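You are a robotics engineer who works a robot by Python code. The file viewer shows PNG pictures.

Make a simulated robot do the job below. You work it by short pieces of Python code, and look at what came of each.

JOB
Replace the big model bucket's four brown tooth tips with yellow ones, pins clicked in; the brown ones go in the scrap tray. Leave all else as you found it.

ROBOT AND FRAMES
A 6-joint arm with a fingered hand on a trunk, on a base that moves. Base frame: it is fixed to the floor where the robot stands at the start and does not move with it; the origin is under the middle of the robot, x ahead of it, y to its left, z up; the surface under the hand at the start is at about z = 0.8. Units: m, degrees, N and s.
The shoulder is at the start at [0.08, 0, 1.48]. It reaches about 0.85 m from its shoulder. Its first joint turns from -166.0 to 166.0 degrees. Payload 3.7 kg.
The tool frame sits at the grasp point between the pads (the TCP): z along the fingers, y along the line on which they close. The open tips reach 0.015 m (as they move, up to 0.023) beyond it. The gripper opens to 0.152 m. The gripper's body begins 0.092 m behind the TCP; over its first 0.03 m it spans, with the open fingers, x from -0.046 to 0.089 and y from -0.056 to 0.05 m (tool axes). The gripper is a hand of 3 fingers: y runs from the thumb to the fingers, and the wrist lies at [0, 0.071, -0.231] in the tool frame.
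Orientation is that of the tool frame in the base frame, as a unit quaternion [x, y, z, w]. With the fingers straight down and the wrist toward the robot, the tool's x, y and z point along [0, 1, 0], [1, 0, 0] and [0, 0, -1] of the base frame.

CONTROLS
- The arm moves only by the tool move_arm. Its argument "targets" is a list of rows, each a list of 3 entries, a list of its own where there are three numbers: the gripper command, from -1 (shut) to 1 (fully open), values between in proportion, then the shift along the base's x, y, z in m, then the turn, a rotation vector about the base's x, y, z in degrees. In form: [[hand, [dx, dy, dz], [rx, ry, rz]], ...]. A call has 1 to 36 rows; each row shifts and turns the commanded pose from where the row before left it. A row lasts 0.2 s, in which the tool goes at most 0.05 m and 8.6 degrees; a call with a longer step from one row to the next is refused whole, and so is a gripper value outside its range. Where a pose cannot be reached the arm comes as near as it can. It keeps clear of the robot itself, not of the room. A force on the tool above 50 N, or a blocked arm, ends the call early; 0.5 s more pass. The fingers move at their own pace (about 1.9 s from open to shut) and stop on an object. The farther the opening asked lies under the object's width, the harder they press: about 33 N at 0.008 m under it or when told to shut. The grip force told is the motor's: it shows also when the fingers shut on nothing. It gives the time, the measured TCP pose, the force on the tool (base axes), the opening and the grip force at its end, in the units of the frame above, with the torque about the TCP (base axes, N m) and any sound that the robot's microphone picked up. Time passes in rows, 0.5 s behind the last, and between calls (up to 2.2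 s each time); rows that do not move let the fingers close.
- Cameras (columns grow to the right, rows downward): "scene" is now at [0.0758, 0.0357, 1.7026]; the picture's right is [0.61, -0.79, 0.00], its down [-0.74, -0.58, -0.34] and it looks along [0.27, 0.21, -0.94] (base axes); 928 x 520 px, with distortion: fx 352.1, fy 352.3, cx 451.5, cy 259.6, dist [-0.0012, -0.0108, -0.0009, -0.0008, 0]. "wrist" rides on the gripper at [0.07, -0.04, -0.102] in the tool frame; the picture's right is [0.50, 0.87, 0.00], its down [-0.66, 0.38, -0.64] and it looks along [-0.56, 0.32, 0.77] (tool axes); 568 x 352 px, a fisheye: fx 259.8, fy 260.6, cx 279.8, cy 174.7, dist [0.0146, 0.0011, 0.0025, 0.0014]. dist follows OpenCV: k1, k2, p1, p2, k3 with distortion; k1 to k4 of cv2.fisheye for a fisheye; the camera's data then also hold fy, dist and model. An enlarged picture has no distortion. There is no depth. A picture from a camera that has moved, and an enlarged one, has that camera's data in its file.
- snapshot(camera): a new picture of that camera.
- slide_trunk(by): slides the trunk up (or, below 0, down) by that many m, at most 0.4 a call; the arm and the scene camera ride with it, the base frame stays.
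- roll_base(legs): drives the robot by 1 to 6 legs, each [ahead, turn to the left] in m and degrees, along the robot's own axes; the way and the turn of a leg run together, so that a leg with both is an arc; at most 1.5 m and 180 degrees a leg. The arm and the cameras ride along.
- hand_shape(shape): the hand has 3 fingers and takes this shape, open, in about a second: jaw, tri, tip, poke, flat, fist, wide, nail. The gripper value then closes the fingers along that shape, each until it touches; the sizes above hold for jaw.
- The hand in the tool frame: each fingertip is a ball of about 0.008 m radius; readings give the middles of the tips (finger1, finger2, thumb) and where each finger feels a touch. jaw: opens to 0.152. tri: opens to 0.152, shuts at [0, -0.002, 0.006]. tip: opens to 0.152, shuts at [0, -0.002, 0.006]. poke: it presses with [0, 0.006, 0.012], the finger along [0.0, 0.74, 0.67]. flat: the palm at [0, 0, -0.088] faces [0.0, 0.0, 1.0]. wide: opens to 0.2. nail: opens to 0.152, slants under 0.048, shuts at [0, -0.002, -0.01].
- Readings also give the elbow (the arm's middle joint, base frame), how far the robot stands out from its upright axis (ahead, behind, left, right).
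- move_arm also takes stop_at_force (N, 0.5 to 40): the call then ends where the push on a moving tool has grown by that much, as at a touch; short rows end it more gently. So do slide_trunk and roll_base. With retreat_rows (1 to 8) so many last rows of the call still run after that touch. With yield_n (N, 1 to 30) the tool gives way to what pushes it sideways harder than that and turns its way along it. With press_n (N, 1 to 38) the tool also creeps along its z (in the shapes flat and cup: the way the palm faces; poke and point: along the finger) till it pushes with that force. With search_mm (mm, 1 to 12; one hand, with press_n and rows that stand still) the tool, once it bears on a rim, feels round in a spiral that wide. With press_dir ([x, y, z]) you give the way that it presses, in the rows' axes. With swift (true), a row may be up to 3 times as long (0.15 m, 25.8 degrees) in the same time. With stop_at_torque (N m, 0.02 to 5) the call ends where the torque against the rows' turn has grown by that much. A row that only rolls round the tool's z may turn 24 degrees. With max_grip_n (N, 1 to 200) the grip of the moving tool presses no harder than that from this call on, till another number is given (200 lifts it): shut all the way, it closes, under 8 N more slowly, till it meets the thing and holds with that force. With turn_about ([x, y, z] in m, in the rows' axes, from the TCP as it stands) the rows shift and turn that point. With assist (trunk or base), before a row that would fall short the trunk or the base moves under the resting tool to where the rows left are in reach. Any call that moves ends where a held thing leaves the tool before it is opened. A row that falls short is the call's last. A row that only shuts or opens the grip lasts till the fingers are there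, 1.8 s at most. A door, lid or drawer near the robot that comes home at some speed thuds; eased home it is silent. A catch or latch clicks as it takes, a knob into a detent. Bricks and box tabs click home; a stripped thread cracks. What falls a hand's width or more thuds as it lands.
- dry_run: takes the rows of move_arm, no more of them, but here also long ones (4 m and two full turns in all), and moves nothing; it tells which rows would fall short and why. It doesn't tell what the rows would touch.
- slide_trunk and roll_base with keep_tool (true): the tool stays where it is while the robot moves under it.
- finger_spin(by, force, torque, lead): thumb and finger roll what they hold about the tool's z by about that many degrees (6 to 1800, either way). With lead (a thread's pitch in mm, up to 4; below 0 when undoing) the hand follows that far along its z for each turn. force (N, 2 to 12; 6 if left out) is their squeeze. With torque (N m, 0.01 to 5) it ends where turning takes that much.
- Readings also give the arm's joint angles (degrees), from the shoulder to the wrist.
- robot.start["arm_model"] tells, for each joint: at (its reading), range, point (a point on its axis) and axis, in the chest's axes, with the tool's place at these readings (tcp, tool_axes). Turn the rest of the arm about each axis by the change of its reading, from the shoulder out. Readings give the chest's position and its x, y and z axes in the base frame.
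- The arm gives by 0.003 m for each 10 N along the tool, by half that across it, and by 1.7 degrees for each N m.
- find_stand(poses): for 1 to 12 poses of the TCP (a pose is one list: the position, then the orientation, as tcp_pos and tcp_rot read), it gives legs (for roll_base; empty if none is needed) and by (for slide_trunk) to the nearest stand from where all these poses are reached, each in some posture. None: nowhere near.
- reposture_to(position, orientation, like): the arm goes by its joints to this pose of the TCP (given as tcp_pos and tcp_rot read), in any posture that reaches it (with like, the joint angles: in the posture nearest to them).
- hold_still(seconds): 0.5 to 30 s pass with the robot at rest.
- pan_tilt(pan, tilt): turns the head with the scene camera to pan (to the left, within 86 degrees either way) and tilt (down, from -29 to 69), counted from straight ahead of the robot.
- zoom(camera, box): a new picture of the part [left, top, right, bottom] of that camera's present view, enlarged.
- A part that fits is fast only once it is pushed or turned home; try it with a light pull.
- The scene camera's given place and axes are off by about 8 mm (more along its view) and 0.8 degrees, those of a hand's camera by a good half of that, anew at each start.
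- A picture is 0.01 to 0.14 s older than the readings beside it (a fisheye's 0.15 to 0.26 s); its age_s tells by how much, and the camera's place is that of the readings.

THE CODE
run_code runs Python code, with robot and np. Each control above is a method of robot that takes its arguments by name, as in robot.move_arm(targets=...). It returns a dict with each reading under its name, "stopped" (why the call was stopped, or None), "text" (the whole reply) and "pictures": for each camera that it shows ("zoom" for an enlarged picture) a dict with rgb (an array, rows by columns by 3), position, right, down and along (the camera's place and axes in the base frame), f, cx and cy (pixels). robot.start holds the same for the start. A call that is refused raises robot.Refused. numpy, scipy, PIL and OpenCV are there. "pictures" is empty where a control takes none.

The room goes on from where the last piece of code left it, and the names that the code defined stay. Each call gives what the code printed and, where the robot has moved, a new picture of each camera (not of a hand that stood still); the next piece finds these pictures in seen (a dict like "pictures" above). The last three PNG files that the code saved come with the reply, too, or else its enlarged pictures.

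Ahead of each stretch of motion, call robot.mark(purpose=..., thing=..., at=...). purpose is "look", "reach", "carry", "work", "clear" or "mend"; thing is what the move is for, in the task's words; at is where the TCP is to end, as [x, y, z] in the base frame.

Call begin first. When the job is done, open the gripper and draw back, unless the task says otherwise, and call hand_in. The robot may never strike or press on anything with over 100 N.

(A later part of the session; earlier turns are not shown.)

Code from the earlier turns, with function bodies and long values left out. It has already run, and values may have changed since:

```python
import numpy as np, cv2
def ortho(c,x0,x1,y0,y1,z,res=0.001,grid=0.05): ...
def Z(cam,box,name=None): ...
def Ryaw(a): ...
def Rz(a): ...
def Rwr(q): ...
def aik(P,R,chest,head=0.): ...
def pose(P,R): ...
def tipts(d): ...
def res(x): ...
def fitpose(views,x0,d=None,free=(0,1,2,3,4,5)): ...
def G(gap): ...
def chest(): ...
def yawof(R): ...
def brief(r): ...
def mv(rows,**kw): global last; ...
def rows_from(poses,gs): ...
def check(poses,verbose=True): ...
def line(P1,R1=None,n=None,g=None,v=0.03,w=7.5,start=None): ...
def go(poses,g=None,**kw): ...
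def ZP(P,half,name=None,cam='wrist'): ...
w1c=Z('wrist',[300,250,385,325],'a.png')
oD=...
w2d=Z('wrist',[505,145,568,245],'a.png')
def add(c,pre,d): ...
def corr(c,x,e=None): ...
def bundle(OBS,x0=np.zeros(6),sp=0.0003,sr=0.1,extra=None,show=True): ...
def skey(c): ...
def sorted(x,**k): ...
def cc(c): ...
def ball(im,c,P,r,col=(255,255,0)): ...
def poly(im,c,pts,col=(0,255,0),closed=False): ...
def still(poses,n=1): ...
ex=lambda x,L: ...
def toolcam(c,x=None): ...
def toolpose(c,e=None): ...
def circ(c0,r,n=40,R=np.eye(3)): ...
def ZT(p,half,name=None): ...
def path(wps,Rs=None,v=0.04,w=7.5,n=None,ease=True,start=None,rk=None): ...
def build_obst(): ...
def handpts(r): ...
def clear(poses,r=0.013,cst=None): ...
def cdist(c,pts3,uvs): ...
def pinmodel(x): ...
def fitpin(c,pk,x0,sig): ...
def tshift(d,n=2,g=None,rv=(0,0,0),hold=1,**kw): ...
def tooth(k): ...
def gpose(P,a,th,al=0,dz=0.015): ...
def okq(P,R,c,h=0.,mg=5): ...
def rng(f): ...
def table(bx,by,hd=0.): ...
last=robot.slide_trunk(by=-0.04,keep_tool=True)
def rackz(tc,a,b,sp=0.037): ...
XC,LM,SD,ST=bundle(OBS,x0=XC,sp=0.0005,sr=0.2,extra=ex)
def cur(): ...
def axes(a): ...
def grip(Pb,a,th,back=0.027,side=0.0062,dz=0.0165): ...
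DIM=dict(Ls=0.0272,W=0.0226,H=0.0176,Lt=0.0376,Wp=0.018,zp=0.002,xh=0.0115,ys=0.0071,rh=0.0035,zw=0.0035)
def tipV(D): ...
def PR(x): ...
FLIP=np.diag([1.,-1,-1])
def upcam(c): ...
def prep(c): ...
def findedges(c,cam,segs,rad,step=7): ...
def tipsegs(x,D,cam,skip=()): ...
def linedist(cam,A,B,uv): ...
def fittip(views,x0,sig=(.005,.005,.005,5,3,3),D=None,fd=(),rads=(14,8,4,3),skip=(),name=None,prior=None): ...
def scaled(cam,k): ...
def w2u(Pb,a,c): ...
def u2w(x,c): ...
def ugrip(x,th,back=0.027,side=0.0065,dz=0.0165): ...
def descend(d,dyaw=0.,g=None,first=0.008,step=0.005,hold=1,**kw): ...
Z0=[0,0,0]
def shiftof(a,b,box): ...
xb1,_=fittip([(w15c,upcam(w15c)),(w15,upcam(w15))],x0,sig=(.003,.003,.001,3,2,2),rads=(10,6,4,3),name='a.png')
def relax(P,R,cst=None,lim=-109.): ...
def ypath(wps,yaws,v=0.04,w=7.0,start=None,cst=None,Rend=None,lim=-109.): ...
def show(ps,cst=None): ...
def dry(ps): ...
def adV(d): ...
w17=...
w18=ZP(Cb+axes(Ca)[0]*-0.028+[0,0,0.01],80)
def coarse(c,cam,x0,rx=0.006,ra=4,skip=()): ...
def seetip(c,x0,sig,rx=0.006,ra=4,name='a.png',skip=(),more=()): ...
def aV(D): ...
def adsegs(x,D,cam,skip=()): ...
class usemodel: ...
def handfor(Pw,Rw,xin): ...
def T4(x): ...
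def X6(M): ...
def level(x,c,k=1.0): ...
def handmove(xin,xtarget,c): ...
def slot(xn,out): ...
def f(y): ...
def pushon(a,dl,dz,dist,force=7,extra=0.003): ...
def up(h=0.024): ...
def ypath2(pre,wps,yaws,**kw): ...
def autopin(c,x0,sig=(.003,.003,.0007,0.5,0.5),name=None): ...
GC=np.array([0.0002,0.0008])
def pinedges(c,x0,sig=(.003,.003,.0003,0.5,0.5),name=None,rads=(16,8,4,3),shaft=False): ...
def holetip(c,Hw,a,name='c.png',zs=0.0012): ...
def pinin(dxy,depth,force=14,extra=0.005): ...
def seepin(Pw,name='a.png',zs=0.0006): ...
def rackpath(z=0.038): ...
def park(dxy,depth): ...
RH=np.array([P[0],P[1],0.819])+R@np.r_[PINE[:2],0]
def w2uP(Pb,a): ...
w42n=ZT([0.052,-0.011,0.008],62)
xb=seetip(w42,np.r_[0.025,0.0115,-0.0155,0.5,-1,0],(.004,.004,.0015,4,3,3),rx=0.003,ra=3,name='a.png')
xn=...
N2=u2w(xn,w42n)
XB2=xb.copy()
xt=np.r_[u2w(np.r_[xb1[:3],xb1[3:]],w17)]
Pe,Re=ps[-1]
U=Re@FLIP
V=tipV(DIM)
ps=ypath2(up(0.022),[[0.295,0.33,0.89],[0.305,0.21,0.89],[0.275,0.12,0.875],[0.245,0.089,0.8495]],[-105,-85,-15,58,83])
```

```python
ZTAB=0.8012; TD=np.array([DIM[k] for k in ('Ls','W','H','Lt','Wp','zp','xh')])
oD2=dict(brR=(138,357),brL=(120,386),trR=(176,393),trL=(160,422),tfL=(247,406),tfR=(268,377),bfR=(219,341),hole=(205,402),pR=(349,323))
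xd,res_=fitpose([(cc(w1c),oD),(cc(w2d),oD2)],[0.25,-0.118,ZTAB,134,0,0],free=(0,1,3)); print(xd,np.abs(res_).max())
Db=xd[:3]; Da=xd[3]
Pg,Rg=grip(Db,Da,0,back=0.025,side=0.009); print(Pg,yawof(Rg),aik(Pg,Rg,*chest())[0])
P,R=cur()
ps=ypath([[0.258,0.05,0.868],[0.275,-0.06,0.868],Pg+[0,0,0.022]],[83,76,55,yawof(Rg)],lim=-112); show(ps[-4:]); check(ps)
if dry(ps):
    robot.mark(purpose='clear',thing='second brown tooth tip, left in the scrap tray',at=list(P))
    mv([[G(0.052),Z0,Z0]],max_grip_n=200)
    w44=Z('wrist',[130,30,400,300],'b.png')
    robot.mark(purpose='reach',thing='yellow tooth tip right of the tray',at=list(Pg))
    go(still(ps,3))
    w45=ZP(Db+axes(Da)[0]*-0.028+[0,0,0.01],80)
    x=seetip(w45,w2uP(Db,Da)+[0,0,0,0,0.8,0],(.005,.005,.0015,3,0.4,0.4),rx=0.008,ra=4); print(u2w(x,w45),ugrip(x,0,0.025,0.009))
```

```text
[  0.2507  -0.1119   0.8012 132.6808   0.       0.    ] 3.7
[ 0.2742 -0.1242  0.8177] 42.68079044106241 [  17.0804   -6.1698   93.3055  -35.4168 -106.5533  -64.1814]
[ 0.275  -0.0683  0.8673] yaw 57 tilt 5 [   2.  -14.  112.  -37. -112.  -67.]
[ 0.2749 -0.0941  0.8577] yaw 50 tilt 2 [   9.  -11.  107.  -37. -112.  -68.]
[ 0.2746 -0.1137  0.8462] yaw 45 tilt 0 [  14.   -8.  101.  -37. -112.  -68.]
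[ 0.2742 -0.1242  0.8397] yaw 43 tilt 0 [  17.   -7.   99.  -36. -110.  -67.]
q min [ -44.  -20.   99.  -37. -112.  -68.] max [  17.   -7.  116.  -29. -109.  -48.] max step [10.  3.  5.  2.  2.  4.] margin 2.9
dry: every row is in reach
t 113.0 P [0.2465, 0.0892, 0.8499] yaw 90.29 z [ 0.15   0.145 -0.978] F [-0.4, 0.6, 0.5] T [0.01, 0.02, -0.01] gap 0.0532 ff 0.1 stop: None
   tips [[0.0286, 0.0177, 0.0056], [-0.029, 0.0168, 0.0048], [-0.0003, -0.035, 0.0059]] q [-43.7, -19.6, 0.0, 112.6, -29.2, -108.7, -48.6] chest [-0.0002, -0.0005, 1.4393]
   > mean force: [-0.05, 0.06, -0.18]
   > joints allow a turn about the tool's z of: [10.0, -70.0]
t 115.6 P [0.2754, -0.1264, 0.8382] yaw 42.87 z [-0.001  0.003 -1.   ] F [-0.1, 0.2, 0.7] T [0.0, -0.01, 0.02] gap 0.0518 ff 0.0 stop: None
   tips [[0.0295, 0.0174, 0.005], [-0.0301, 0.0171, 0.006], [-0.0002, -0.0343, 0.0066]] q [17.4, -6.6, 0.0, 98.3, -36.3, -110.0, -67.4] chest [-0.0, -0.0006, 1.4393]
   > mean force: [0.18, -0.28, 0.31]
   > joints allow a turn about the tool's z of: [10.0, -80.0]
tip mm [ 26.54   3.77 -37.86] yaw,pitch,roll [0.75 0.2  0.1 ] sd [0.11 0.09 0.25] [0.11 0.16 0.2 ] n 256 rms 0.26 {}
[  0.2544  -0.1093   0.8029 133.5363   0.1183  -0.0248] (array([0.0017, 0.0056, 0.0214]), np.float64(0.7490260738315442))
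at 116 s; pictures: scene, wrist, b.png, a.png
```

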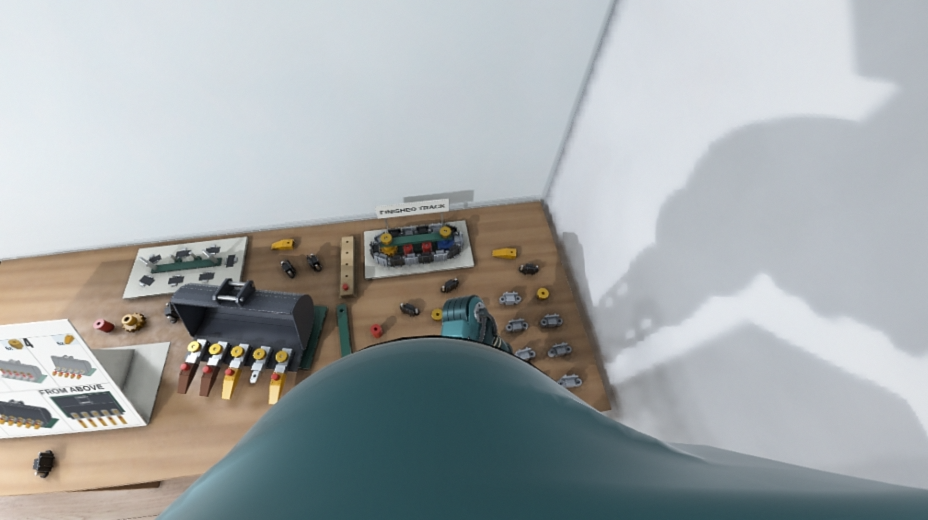

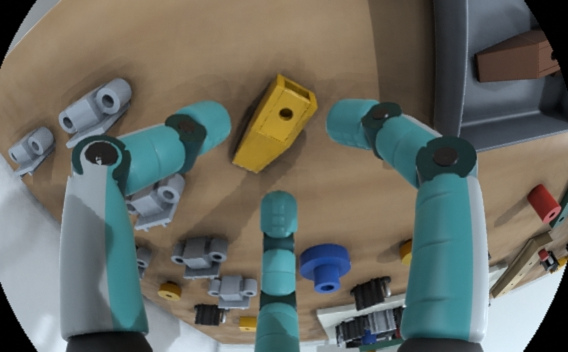

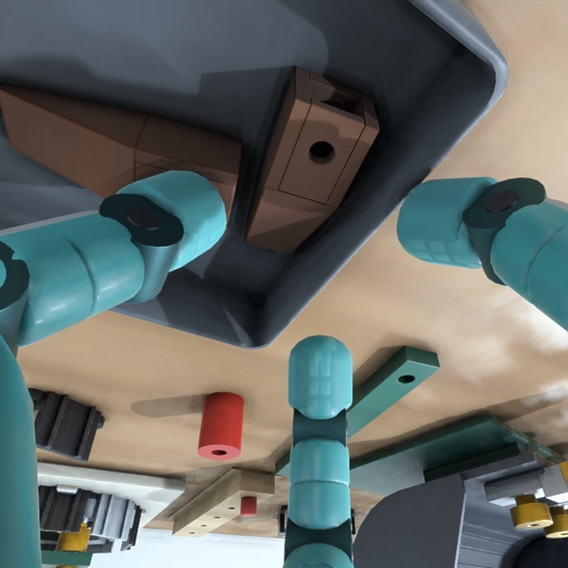

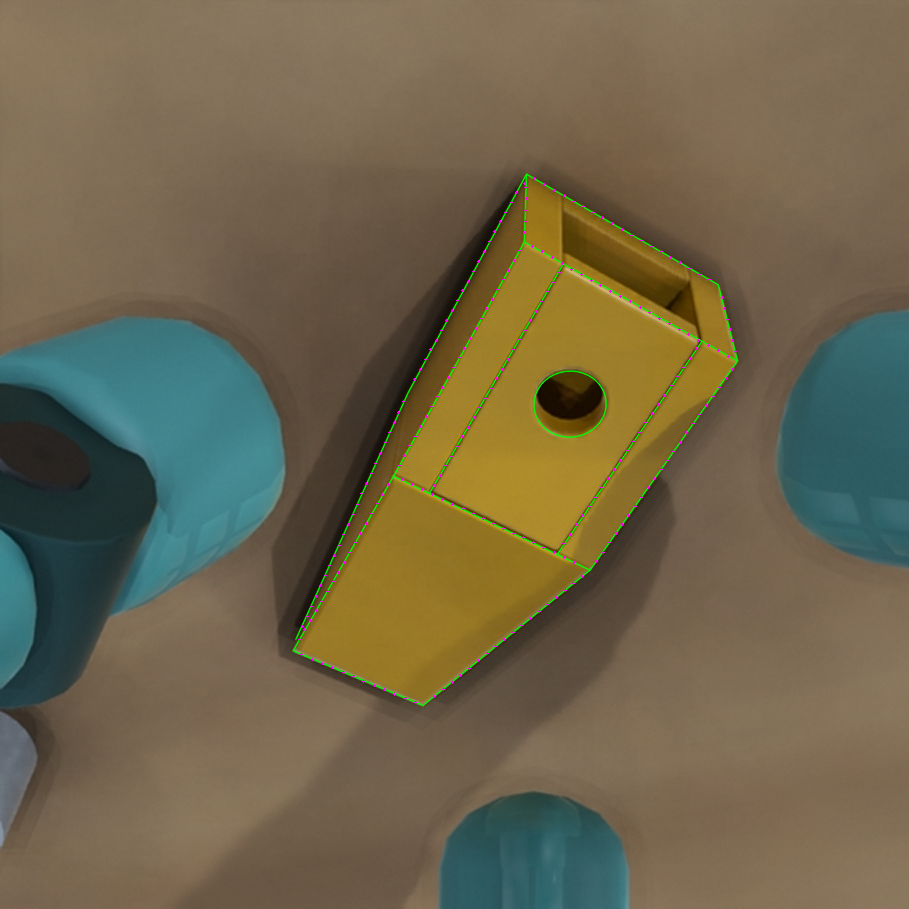

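```python
d,dy=ugrip(x,0,0.025,0.0095,0.0168); d[:2]-=GC
r=descend(d,dy,first=0.003,hold=0,stop_at_force=3)
r=mv([[-1,Z0,Z0]]*5,max_grip_n=18)
w46=ZT([0.004,-0.01,0.008],72)
xg=seetip(w46,np.r_[0.025,0.0115,-0.016,0,0,-2],(.004,.004,.0015,4,3,3),rx=0.004,ra=6,name='a.png')
```

```text
t 117.0 P [0.2788, -0.1202, 0.8185] yaw 43.33 z [ 0.001  0.002 -1.   ] F [1.2, -0.1, 0.4] T [0.01, -0.01, 0.01] gap 0.0518 ff 0.0 stop: None
   tips [[0.0295, 0.0174, 0.005], [-0.0301, 0.0171, 0.006], [-0.0002, -0.0343, 0.0066]] q [16.1, -5.8, 0.0, 92.9, -35.2, -106.7, -63.9] chest [-0.0001, -0.0005, 1.4393]
   > joints allow a turn about the tool's z of: [20.0, -100.0]
t 119.1 P [0.2786, -0.1202, 0.8185] yaw 43.33 z [ 0.001  0.002 -1.   ] F [0.6, 0.0, 0.5] T [0.0, 0.0, -0.02] gap 0.0289 ff 18.0 stop: None
   tips [[0.0108, 0.0063, 0.003], [-0.0104, 0.0075, 0.0027], [0.0005, -0.0263, 0.0068]] q [16.0, -5.9, 0.0, 93.0, -35.2, -106.7, -63.8] chest [-0.0002, -0.0005, 1.4393]
   > mean force: [-0.03, -0.05, 0.27]
   > touch: [[0.0111, 0.0015, 0.007], [-0.0112, 0.0009, 0.0062], [0.0005, -0.0218, 0.0065]]
   > joints allow a turn about the tool's z of: [20.0, -100.0]
tip mm [ 25.8    9.88 -16.09] yaw,pitch,roll [ 1.7  -0.03 -2.8 ] sd [0.1  0.06 0.19] [0.1  0.12 0.18] n 240 rms 0.41 {}
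at 119 s; pictures: scene, wrist, a.png
```

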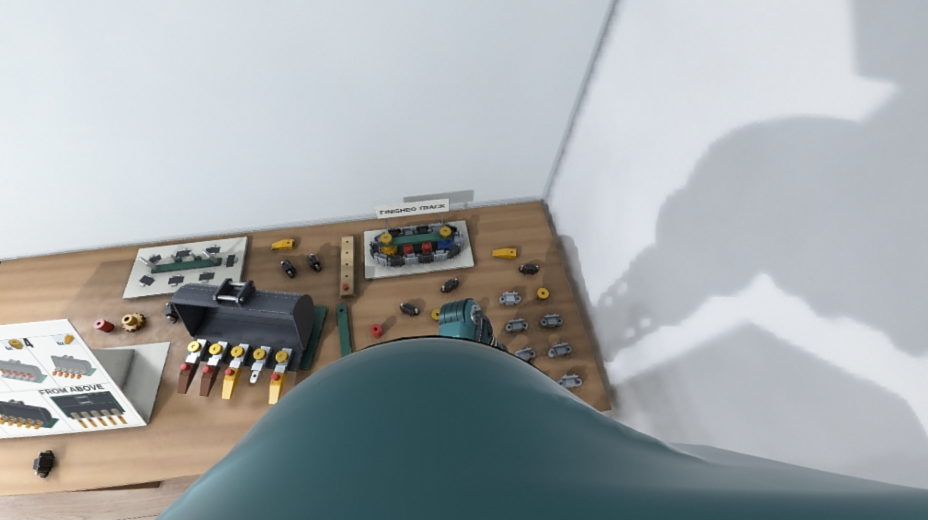

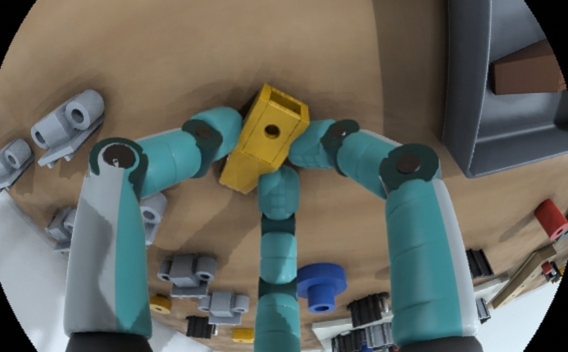

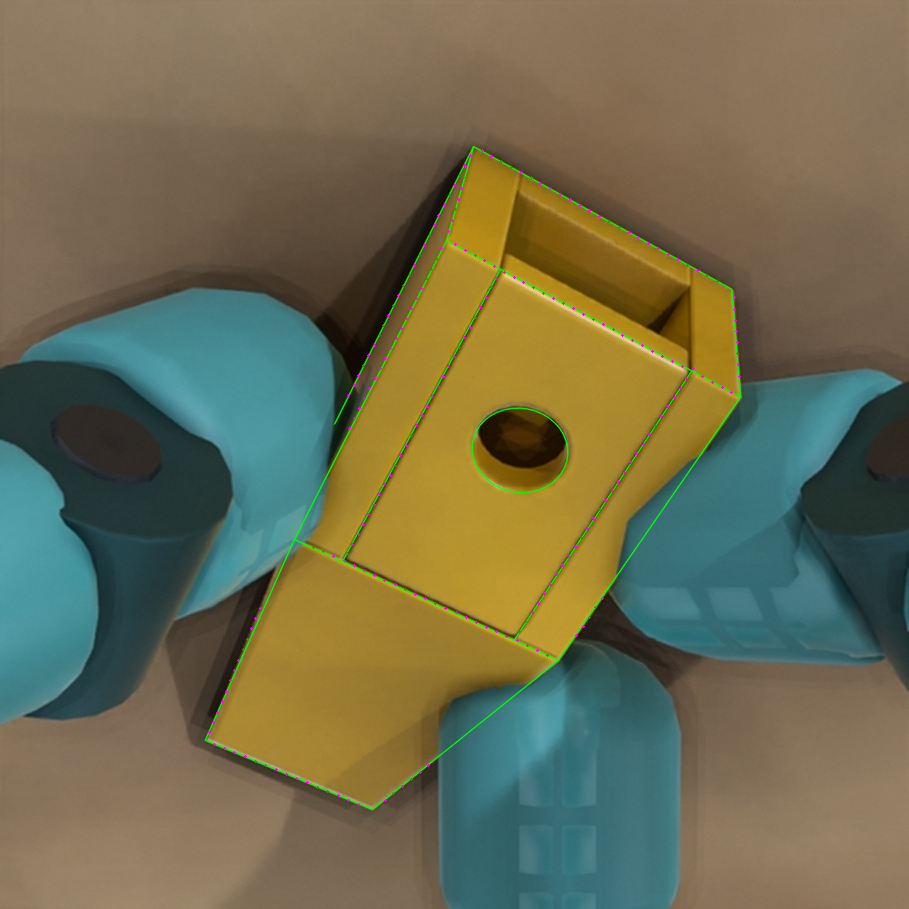

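```python
xin=xg.copy(); xin[5]=-2.0
u2,l2=axes(N2[3]); Pp,Rp=handfor(N2[:3]-[0,0,0.0088]-u2*0.036,Rz(N2[3]),xin); print(Pp,yawof(Rp),Rp[:,2])
P,R=cur()
ps=ypath2(up(0.02),[[0.305,-0.04,0.875],[0.32,0.10,0.885],[0.305,0.25,0.89],Pp+[-0.003,-0.018,0.036],Pp],[43,35,0,-55,-101,yawof(Rp)],Rend=Rp,lim=-110,w=7.5); show(ps[-6:]); check(ps); clear(ps,0.02); print(len(ps))
if dry(ps) and len(ps)<=34:
    robot.mark(purpose='carry',thing='yellow tooth tip, to the second nose',at=list(Pp))
    go(still(ps,3))
    def lineup(xg,Nw,name=('a.png','b.png'),skipn=(('FL','FR'),('nrL','nrR'))):
        wt=ZT(FLIP@(PR(xg)@[-0.018,0,0.008]+xg[:3]),72); x0=w2uP(Nw[:3],Nw[3])+[0,0,0,0,0.8,0]; wn=ZT(FLIP@(PR(x0)@[-0.007,0,0.002]+x0[:3]),62)
        xg=seetip(wt,xg,(.004,.004,.0015,4,3,3),rx=0.002,ra=2,name=name[0])
        with usemodel(): xn=seetip(wn,x0,(.003,.003,.0012,2,0.5,0.5),rx=0.005,ra=1,name=name[1],skip=skipn)
        rel=X6(np.linalg.inv(T4(xn))@T4(xg)); print('nose world',u2w(xn,wn),'\ntip in nose frame',(rel[:3]*1000).round(2),rel[3:].round(2))
        return xg,xn,rel,wn
    xg,xn,rel,wn=lineup(xg,N2)
```

```text
[0.2934 0.3923 0.853 ] -106.87245977285633 [ 0.0087  0.0338 -0.9994]
[0.2967 0.3085 0.8899] yaw -77 tilt 1 [-46.   6.  96.  34. -78. 122.]
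[0.2938 0.3294 0.8897] yaw -85 tilt 1 [-49.   6.  94.  29. -72. 132.]
[0.2915 0.3507 0.8894] yaw -93 tilt 1 [-53.   8.  93.  24. -66. 143.]
[0.2904 0.373  0.889 ] yaw -101 tilt 2 [-57.  10.  90.  17. -61. 154.]
[0.2923 0.3874 0.8658] yaw -105 tilt 2 [-58.  12.  82.  13. -54. 160.]
[0.2934 0.3923 0.853 ] yaw -107 tilt 2 [-59.  13.  78.  12. -50. 161.]
q min [ -59.  -19.   78.  -36. -112.  -67.] max [ 16.  13. 119.  41. -50. 161.] max step [ 7.  5.  8.  7.  7. 12.] margin 2.9
clearance (np.float64(0.0459), 28, 8, array([0.33 , 0.351, 0.897]), array([0.374, 0.326, 0.866]))
29
dry: every row is in reach
t 125.8 P [0.2955, 0.391, 0.8518] yaw -106.57 z [ 0.009  0.037 -0.999] F [0.2, 0.1, -0.3] T [-0.04, 0.0, 0.02] gap 0.0303 ff 17.3 stop: None
   tips [[0.012, 0.0067, 0.0033], [-0.0112, 0.007, 0.0035], [-0.0003, -0.0258, 0.0059]] q [-58.6, 12.5, 0.0, 77.5, 13.3, -49.6, 160.2] chest [-0.0001, -0.0003, 1.4393]
   > mean force: [0.0, -0.08, -0.56]
   > touch: [[0.0119, 0.0014, 0.0059], [-0.0108, 0.0011, 0.0045], [-0.0008, -0.0199, 0.0058]]
   > joints allow a turn about the tool's z of: [0.0, -120.0]
tip mm [ 25.68   9.54 -16.21] yaw,pitch,roll [ 1.96  0.27 -1.85] sd [0.1  0.06 0.18] [0.09 0.12 0.18] n 257 rms 0.43 {}
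tip mm [61.34 10.56 -6.15] yaw,pitch,roll [ 1.42 -0.23 -2.06] sd [0.03 0.05 0.14] [0.14 0.32 0.24] n 229 rms 0.50 {}
nose world [  0.3556   0.3854   0.8451 -15.1067  -0.1389  -0.025 ] 
tip in nose frame [-35.71   0.22  -9.91] [0.57 0.49 0.22]
at 126 s; pictures: scene, wrist, a.png, b.png
```

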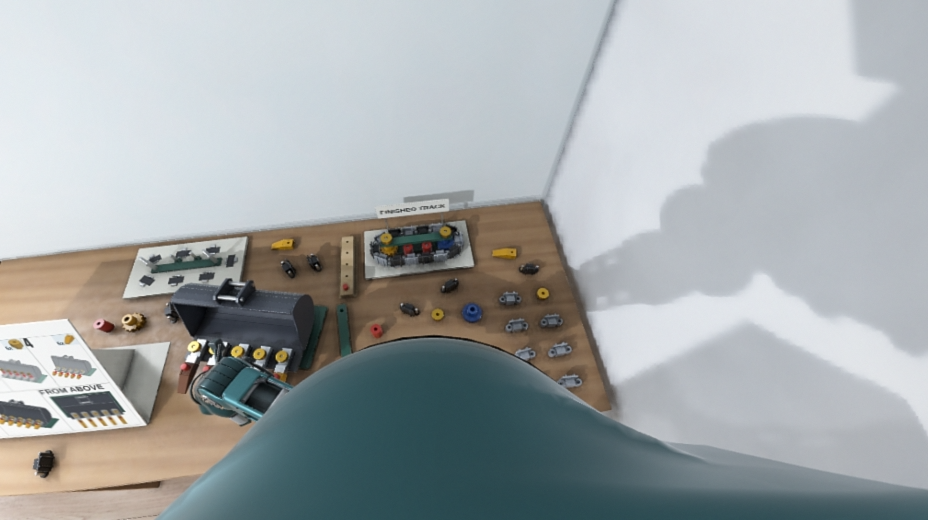

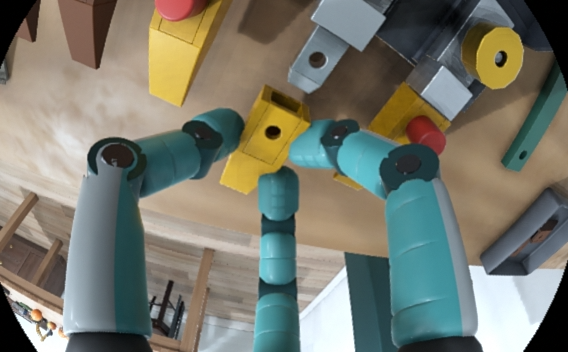

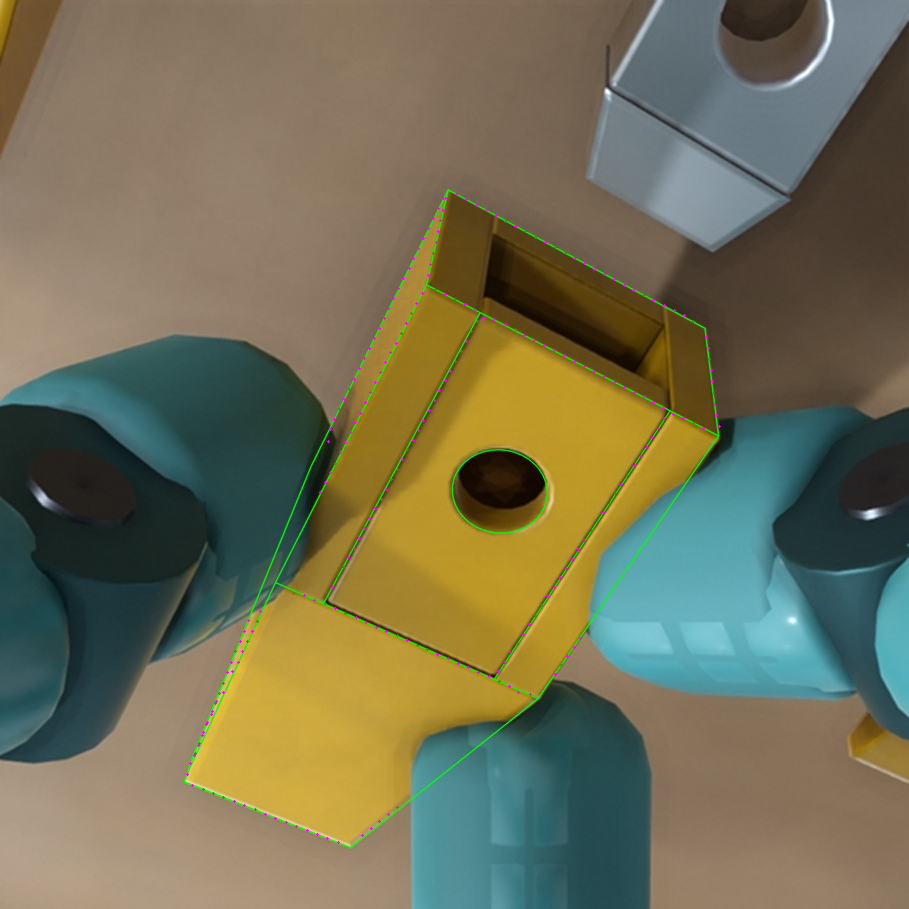

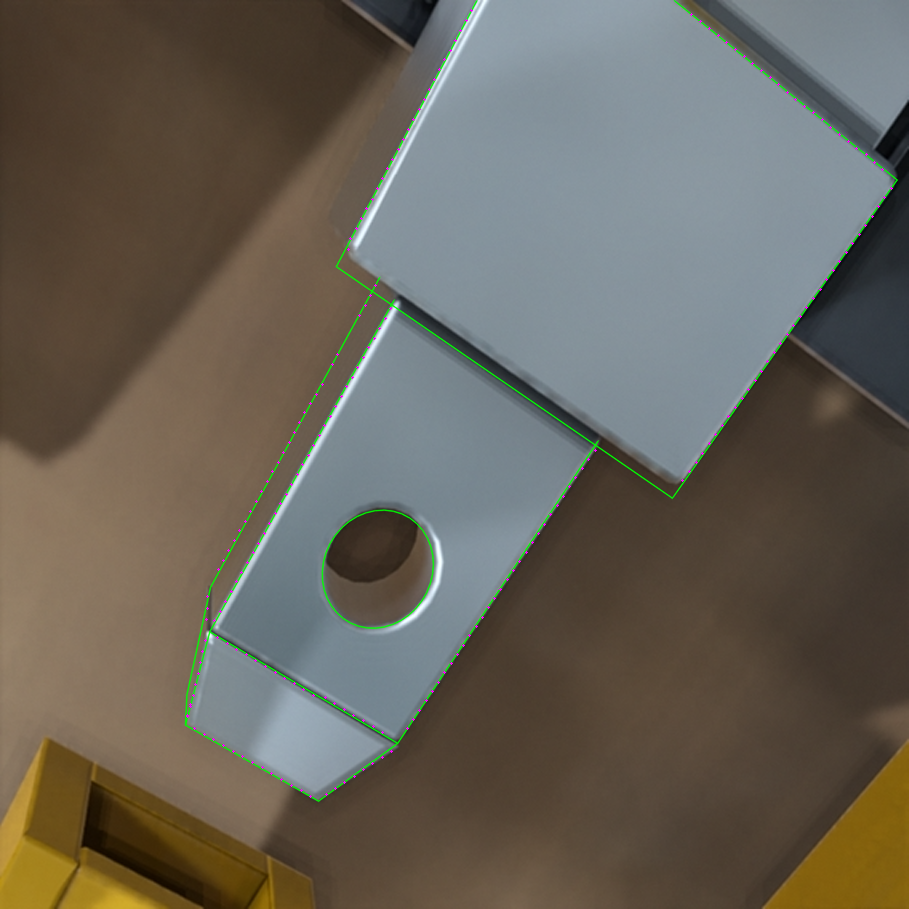

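```python
robot.mark(purpose='work',thing='slide the yellow tooth tip onto the second nose',at=list(cur()[0]+u2*0.036))
r=pushon(-15.1,0.0,0.001,0.0362,extra=0.003)
w47=ZT([0.016,-0.01,0.006],50,'a.png'); print(cur()[0])
```

```text
t 128.9 P [0.3297, 0.383, 0.8513] yaw -106.44 z [ 0.005  0.036 -0.999] F [-4.1, 0.5, 0.0] T [0.03, 0.02, 0.01] gap 0.0309 ff 18.6 stop: None
   tips [[0.012, 0.0067, 0.0033], [-0.0112, 0.007, 0.0035], [-0.0003, -0.0258, 0.0059]] q [-53.2, 15.0, 0.0, 74.1, 17.9, -50.3, 153.2] chest [-0.0007, 0.0005, 1.4396]
   > touch: [[0.0113, 0.0008, 0.0062], [-0.011, 0.0011, 0.0042], [-0.0004, -0.0212, 0.0064]]
   > joints allow a turn about the tool's z of: [10.0, -100.0]
[0.3282 0.3836 0.8531]
at 129 s; pictures: scene, wrist, a.png
```

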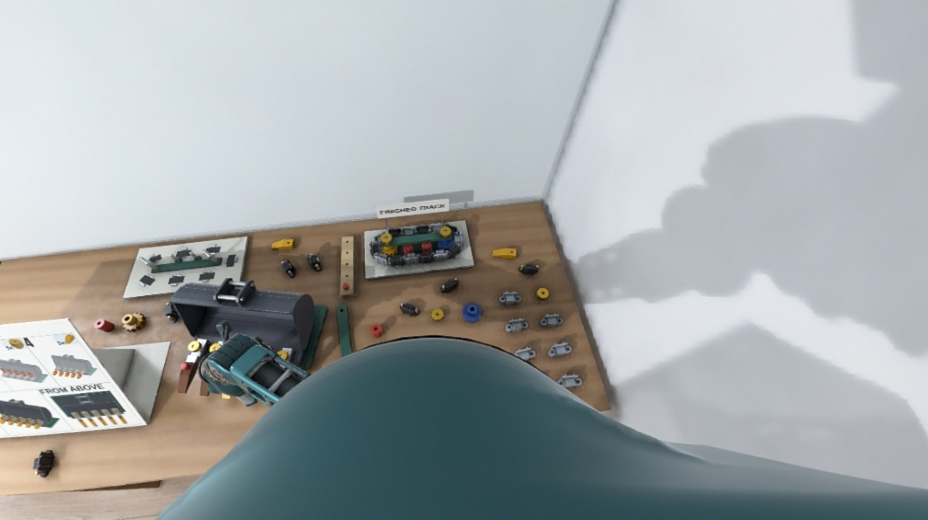

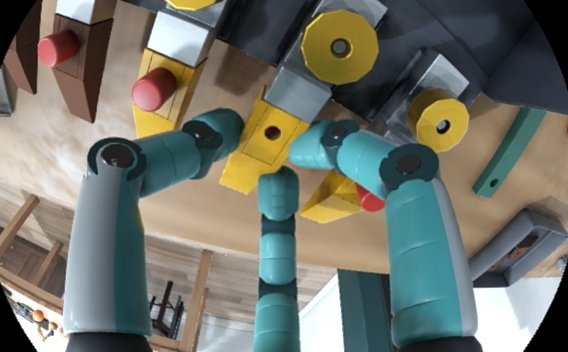

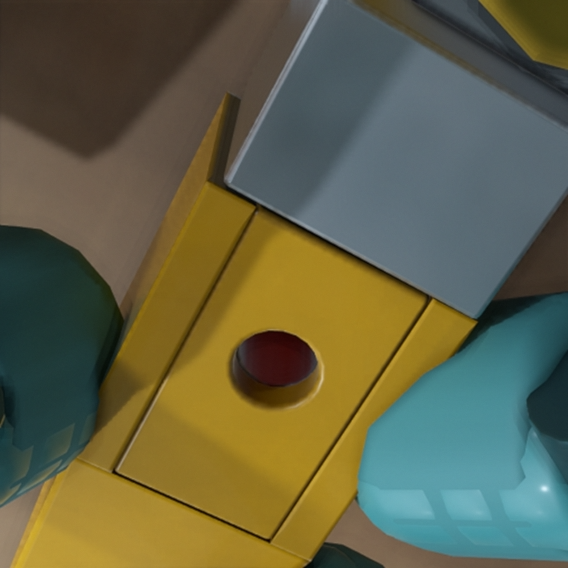

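```python
P,R=cur()
robot.mark(purpose='clear',thing='yellow tooth tip on the second nose',at=list(P+[0,0,0.03]))
mv([[G(0.047),Z0,Z0]],max_grip_n=200)
w48=ZT([0.012,-0.008,0.006],70,'b.png')
ps=ypath2(up(0.026),[[0.342,0.31,0.912],[0.41,0.197,0.927],[0.51,0.18,0.905],RH+[0,0,0.037]-Ryaw(-105.5)@np.r_[GC,0]],[-105.5]*5); check(ps); clear(ps[3:],0.025)
robot.mark(purpose='reach',thing='red pin in the pin block',at=list(RH+[0,0,0.016]))
go(still(ps,3),[G(0.047)]*4+[G(0.028)]*30)
xp=seepin(RH)
```

```text
t 130.7 P [0.3309, 0.3816, 0.853] yaw -106.57 z [ 0.005  0.036 -0.999] F [-0.7, 0.5, -0.3] T [0.0, 0.04, 0.01] gap 0.0484 ff 0.0 stop: None
   tips [[0.0271, 0.0157, 0.0068], [-0.0269, 0.0154, 0.0063], [0.0002, -0.0318, 0.0057]] q [-53.2, 14.9, 0.0, 74.1, 17.9, -50.3, 153.2] chest [0.0004, 0.001, 1.4394]
   > mean force: [-0.98, 0.01, 0.32]
   > joints allow a turn about the tool's z of: [10.0, -100.0]
q min [-53.   5.  48.  16. -83. 108.] max [-15.  32. 104.  39. -51. 156.] max step [ 7.  6. 14.  3.  7.  5.] margin 16.2
clearance (np.float64(0.0215), 6, 32, array([0.437, 0.249, 0.973]), array([0.436, 0.276, 0.95 ]))
t 134.2 P [0.5476, 0.1878, 0.855] yaw -105.74 z [ 0.004 -0.001 -1.   ] F [0.1, 0.4, 0.4] T [0.0, -0.02, 0.01] gap 0.0286 ff 0.1 stop: None
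   tips [[0.0193, 0.0105, 0.0065], [-0.019, 0.0115, 0.0062], [-0.0008, -0.0219, 0.0063]] q [-15.0, 32.6, 0.0, 46.0, 38.9, -61.6, 106.7] chest [0.0004, 0.0009, 1.4394]
   > mean force: [-0.09, -0.38, -0.07]
   > joints allow a turn about the tool's z of: [40.0, -20.0]
pin base mm [-1.39  0.59 36.66] tilt [-0.02 -0.03] n 194 rms 1.31
pin base mm [-1.71  0.74 37.3 ] tilt [-0.1  -0.21] end [-1.75  0.75 48.2 ] n 128 rms 0.37
expected [-1.4792  0.4452 36.5646]
at 134 s; pictures: scene, wrist, b.png, a.png
```

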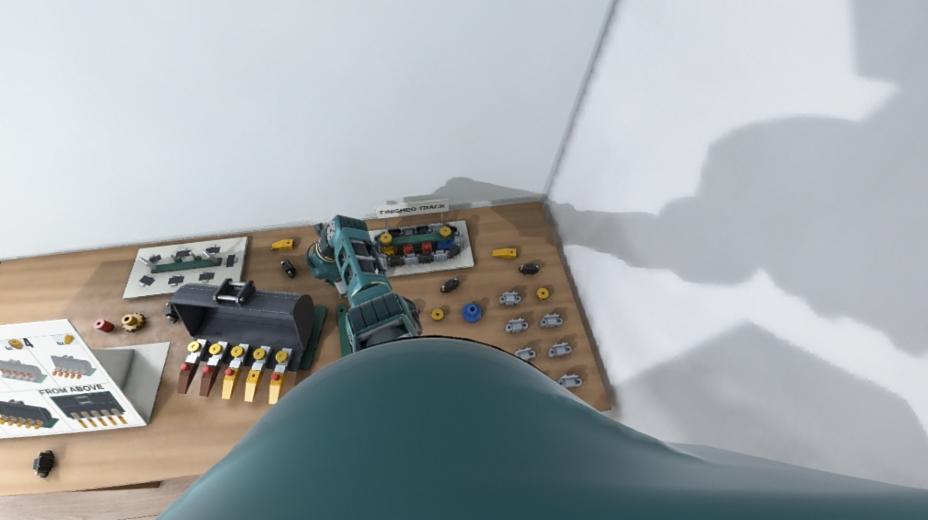

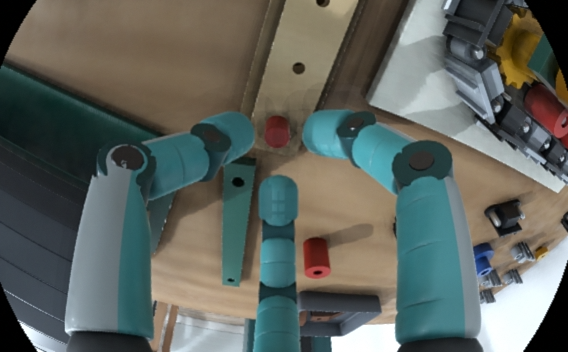

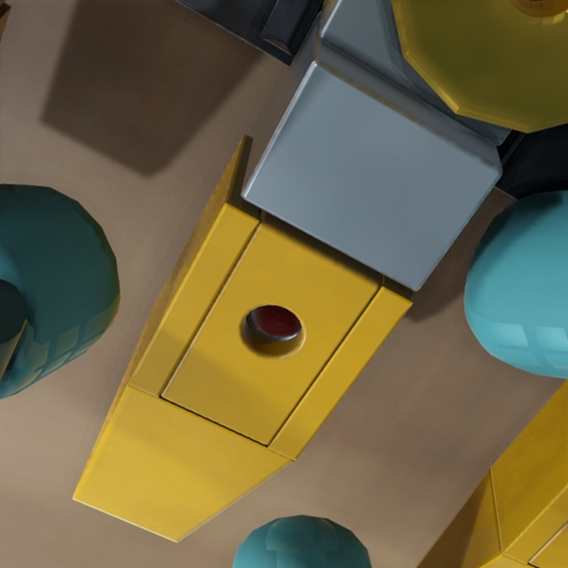

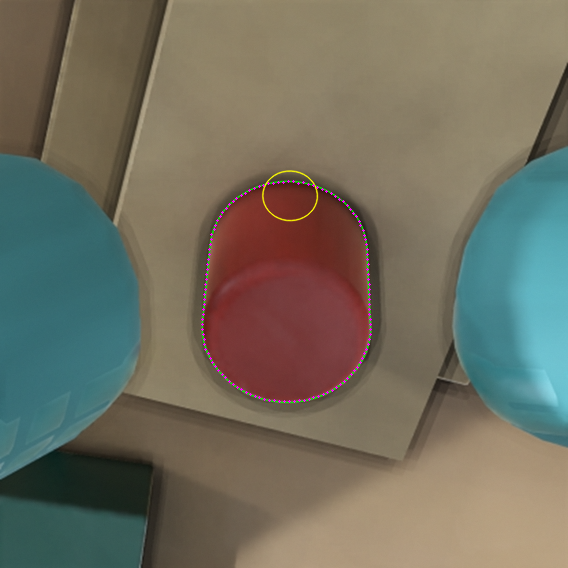

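```python
descend([-0.0016-GC[0],0.0007-GC[1],0.0208],first=0.005,step=0.004,hold=1,stop_at_force=3)
w49=ZT([0,0,0.012],45)
xp,e=pinedges(w49,[0.0002,0.0008,0.0162,0,0],sig=(.003,.003,.0005,0.4,0.4),name='a.png')
d=np.r_[xp[:2]-GC,np.clip(xp[2]-0.0153,0,0.0015)]; print(d)
if np.linalg.norm(d[:2])<0.0015:
    P,R=cur(); g=G(0.008)
    r=mv([[g,list(map(float,R@d)),Z0]]+[[g,Z0,Z0]]*3)
    w50=ZT([0.001,0,0.014],36,'b.png')
```

```text
t 135.6 P [0.5457, 0.1895, 0.834] yaw -105.74 z [ 0.004 -0.001 -1.   ] F [-1.2, 0.1, 0.5] T [-0.03, -0.01, 0.0] gap 0.0286 ff 0.0 stop: None
   tips [[0.0193, 0.0105, 0.0065], [-0.019, 0.0115, 0.0062], [-0.0008, -0.0219, 0.0063]] q [-15.2, 35.2, 0.0, 36.4, 41.5, -56.2, 101.6] chest [0.0004, 0.0009, 1.4394]
   > touch: [[0.0182, 0.011, 0.0165], -, -]
   > joints allow a turn about the tool's z of: [40.0, -10.0]
pin base mm [-0.65  1.22 17.21] tilt [-0.13 -0.23] end [-0.7   1.25 28.11] n 136 rms 0.47
[-0.0009  0.0004  0.0015]
t 136.9 P [0.5455, 0.188, 0.8326] yaw -105.63 z [ 0.002 -0.    -1.   ] F [-0.8, -0.6, 3.4] T [-0.03, 0.1, -0.07] gap 0.0164 ff 12.6 stop: None
   tips [[0.0116, 0.0069, 0.0059], [-0.0139, 0.0076, 0.0059], [0.0003, -0.0128, 0.0047]] q [-15.2, 35.3, 0.0, 35.8, 41.7, -55.9, 101.3] chest [-0.0001, 0.0008, 1.4394]
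   > mean force: [-0.64, -0.72, 2.24]
   > touch: [[0.0089, 0.003, 0.0059], [-0.01, 0.0121, 0.0152], [0.0013, -0.0066, 0.0055]]
   > joints allow a turn about the tool's z of: [40.0, -10.0]
at 137 s; pictures: scene, wrist, a.png, b.png
```

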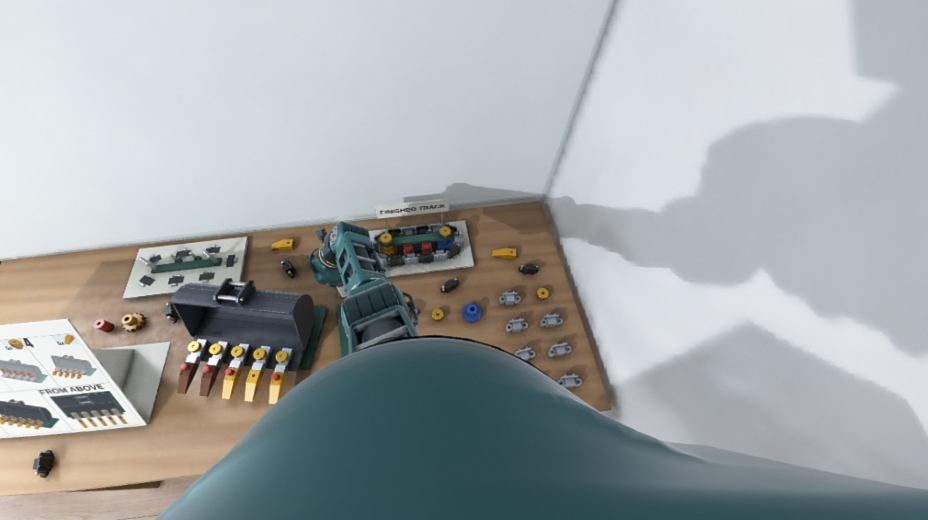

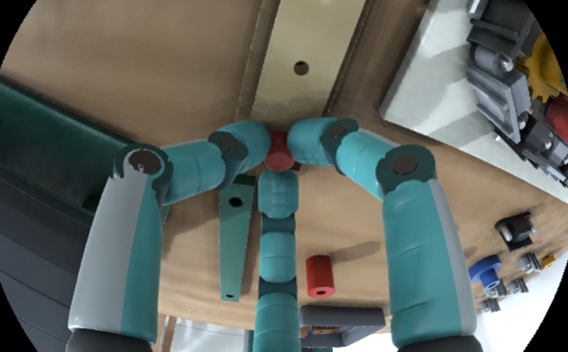

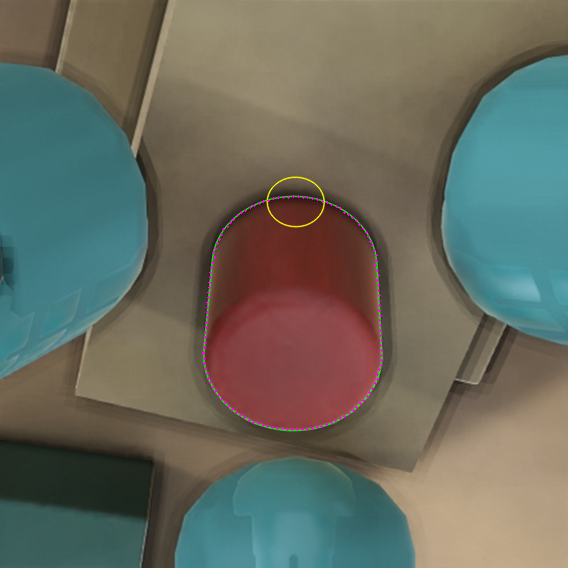

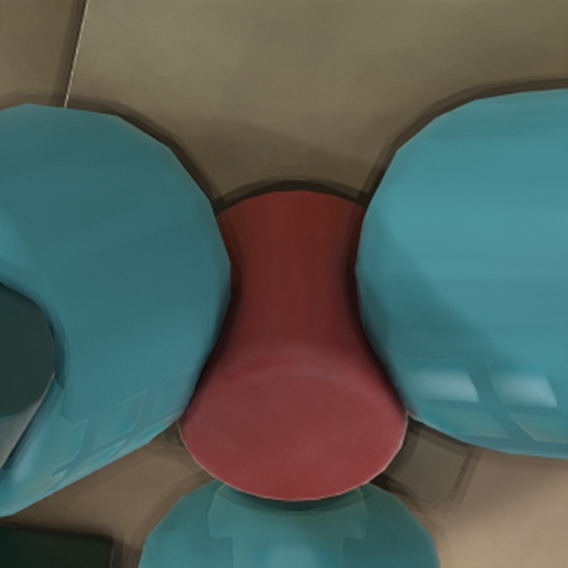

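```python
r=mv([[g,[0,0,0.0016],Z0]]+[[g,Z0,Z0]]*3)
w51=ZT([0.001,0,0.014],36,'b.png')
```

```text
t 138.2 P [0.5473, 0.189, 0.834] yaw -105.74 z [ 0.004 -0.001 -1.   ] F [0.0, 0.3, -0.1] T [0.0, 0.01, 0.01] gap 0.0157 ff 21.3 stop: None
   tips [[0.0117, 0.0069, 0.003], [-0.0093, 0.0049, 0.0043], [0.0003, -0.0121, 0.0038]] q [-15.1, 35.1, 0.0, 36.5, 41.6, -56.2, 101.5] chest [0.0005, 0.001, 1.4394]
   > mean force: [-0.42, 0.24, 0.17]
   > touch: [[0.0061, 0.0042, 0.0046], [-0.0042, 0.0035, 0.0032], [0.0009, -0.0074, 0.0045]]
   > joints allow a turn about the tool's z of: [40.0, -10.0]
at 138 s; pictures: scene, wrist, b.png
```

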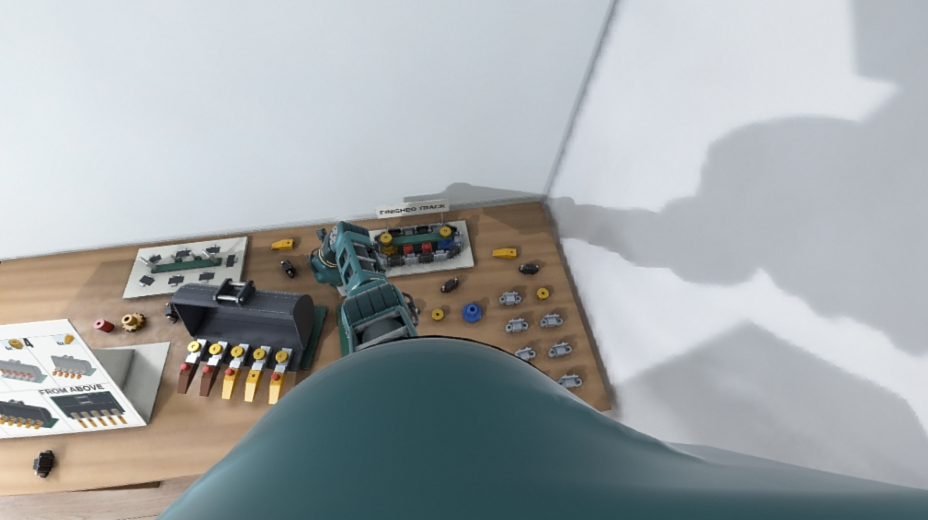

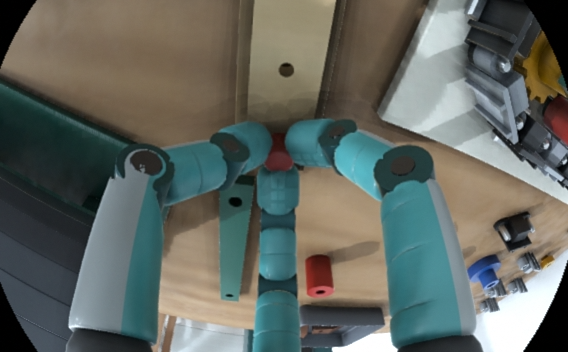

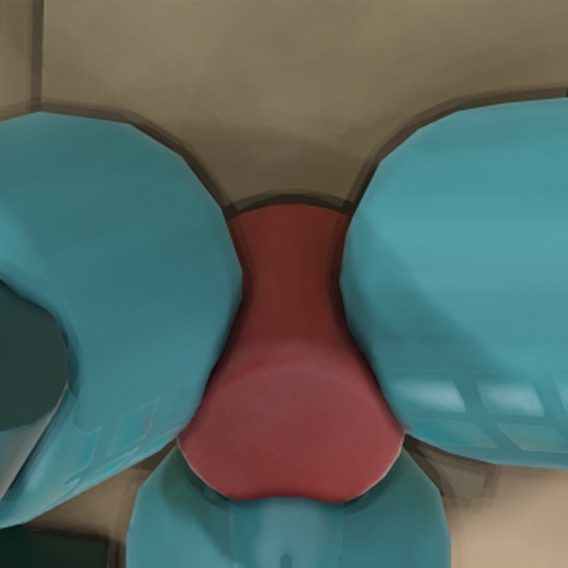

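```python
H2=np.array([0.3438,0.3888,0.855])
ps=ypath2(up(0.022),[[0.51,0.18,0.905],[0.41,0.197,0.927],[0.348,0.31,0.918],H2+[0,0,0.038]-Ryaw(-105.5)@np.array([0.0003,0.001,0])],[-105.5]*5); check(ps); clear(ps[2:])
robot.mark(purpose='carry',thing='red pin, to the second yellow tooth tip',at=list(H2+[0,0,0.016]))
go(still(ps,3))
w52=ZT([0.0,0,0.02],34,'a.png'); w52t=ZT([-0.005,0,0.04],70,'c.png')
s52=Z('scene',[300,225,400,315],'b.png'); print(cur()[0])
```

```text
q min [-53.   5.  39.  16. -83. 102.] max [-15.  34. 104.  41. -57. 155.] max step [ 7.  6. 13.  3.  7.  5.] margin 17.1
clearance (np.float64(0.0194), 10, 36, array([0.427, 0.371, 1.016]), array([0.464, 0.372, 0.992]))
t 142.1 P [0.3442, 0.3899, 0.893] yaw -105.17 z [-0.003 -0.004 -1.   ] F [0.4, -0.5, -0.2] T [0.01, -0.05, 0.03] gap 0.0152 ff 20.9 stop: None
   tips [[0.0112, 0.0053, 0.0042], [-0.0097, 0.0053, 0.0044], [0.0003, -0.0121, 0.0038]] q [-52.6, 18.6, 0.0, 78.0, 16.2, -60.1, 154.2] chest [0.0004, 0.001, 1.4394]
   > mean force: [-0.26, -0.12, -0.1]
   > touch: [[0.0064, 0.0043, 0.0039], [-0.0045, 0.0029, 0.0044], [0.0013, -0.0063, 0.0041]]
   > joints allow a turn about the tool's z of: [10.0, -110.0]
[0.3427 0.3901 0.8931]
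at 142 s; pictures: scene, wrist, a.png, c.png, b.png
```

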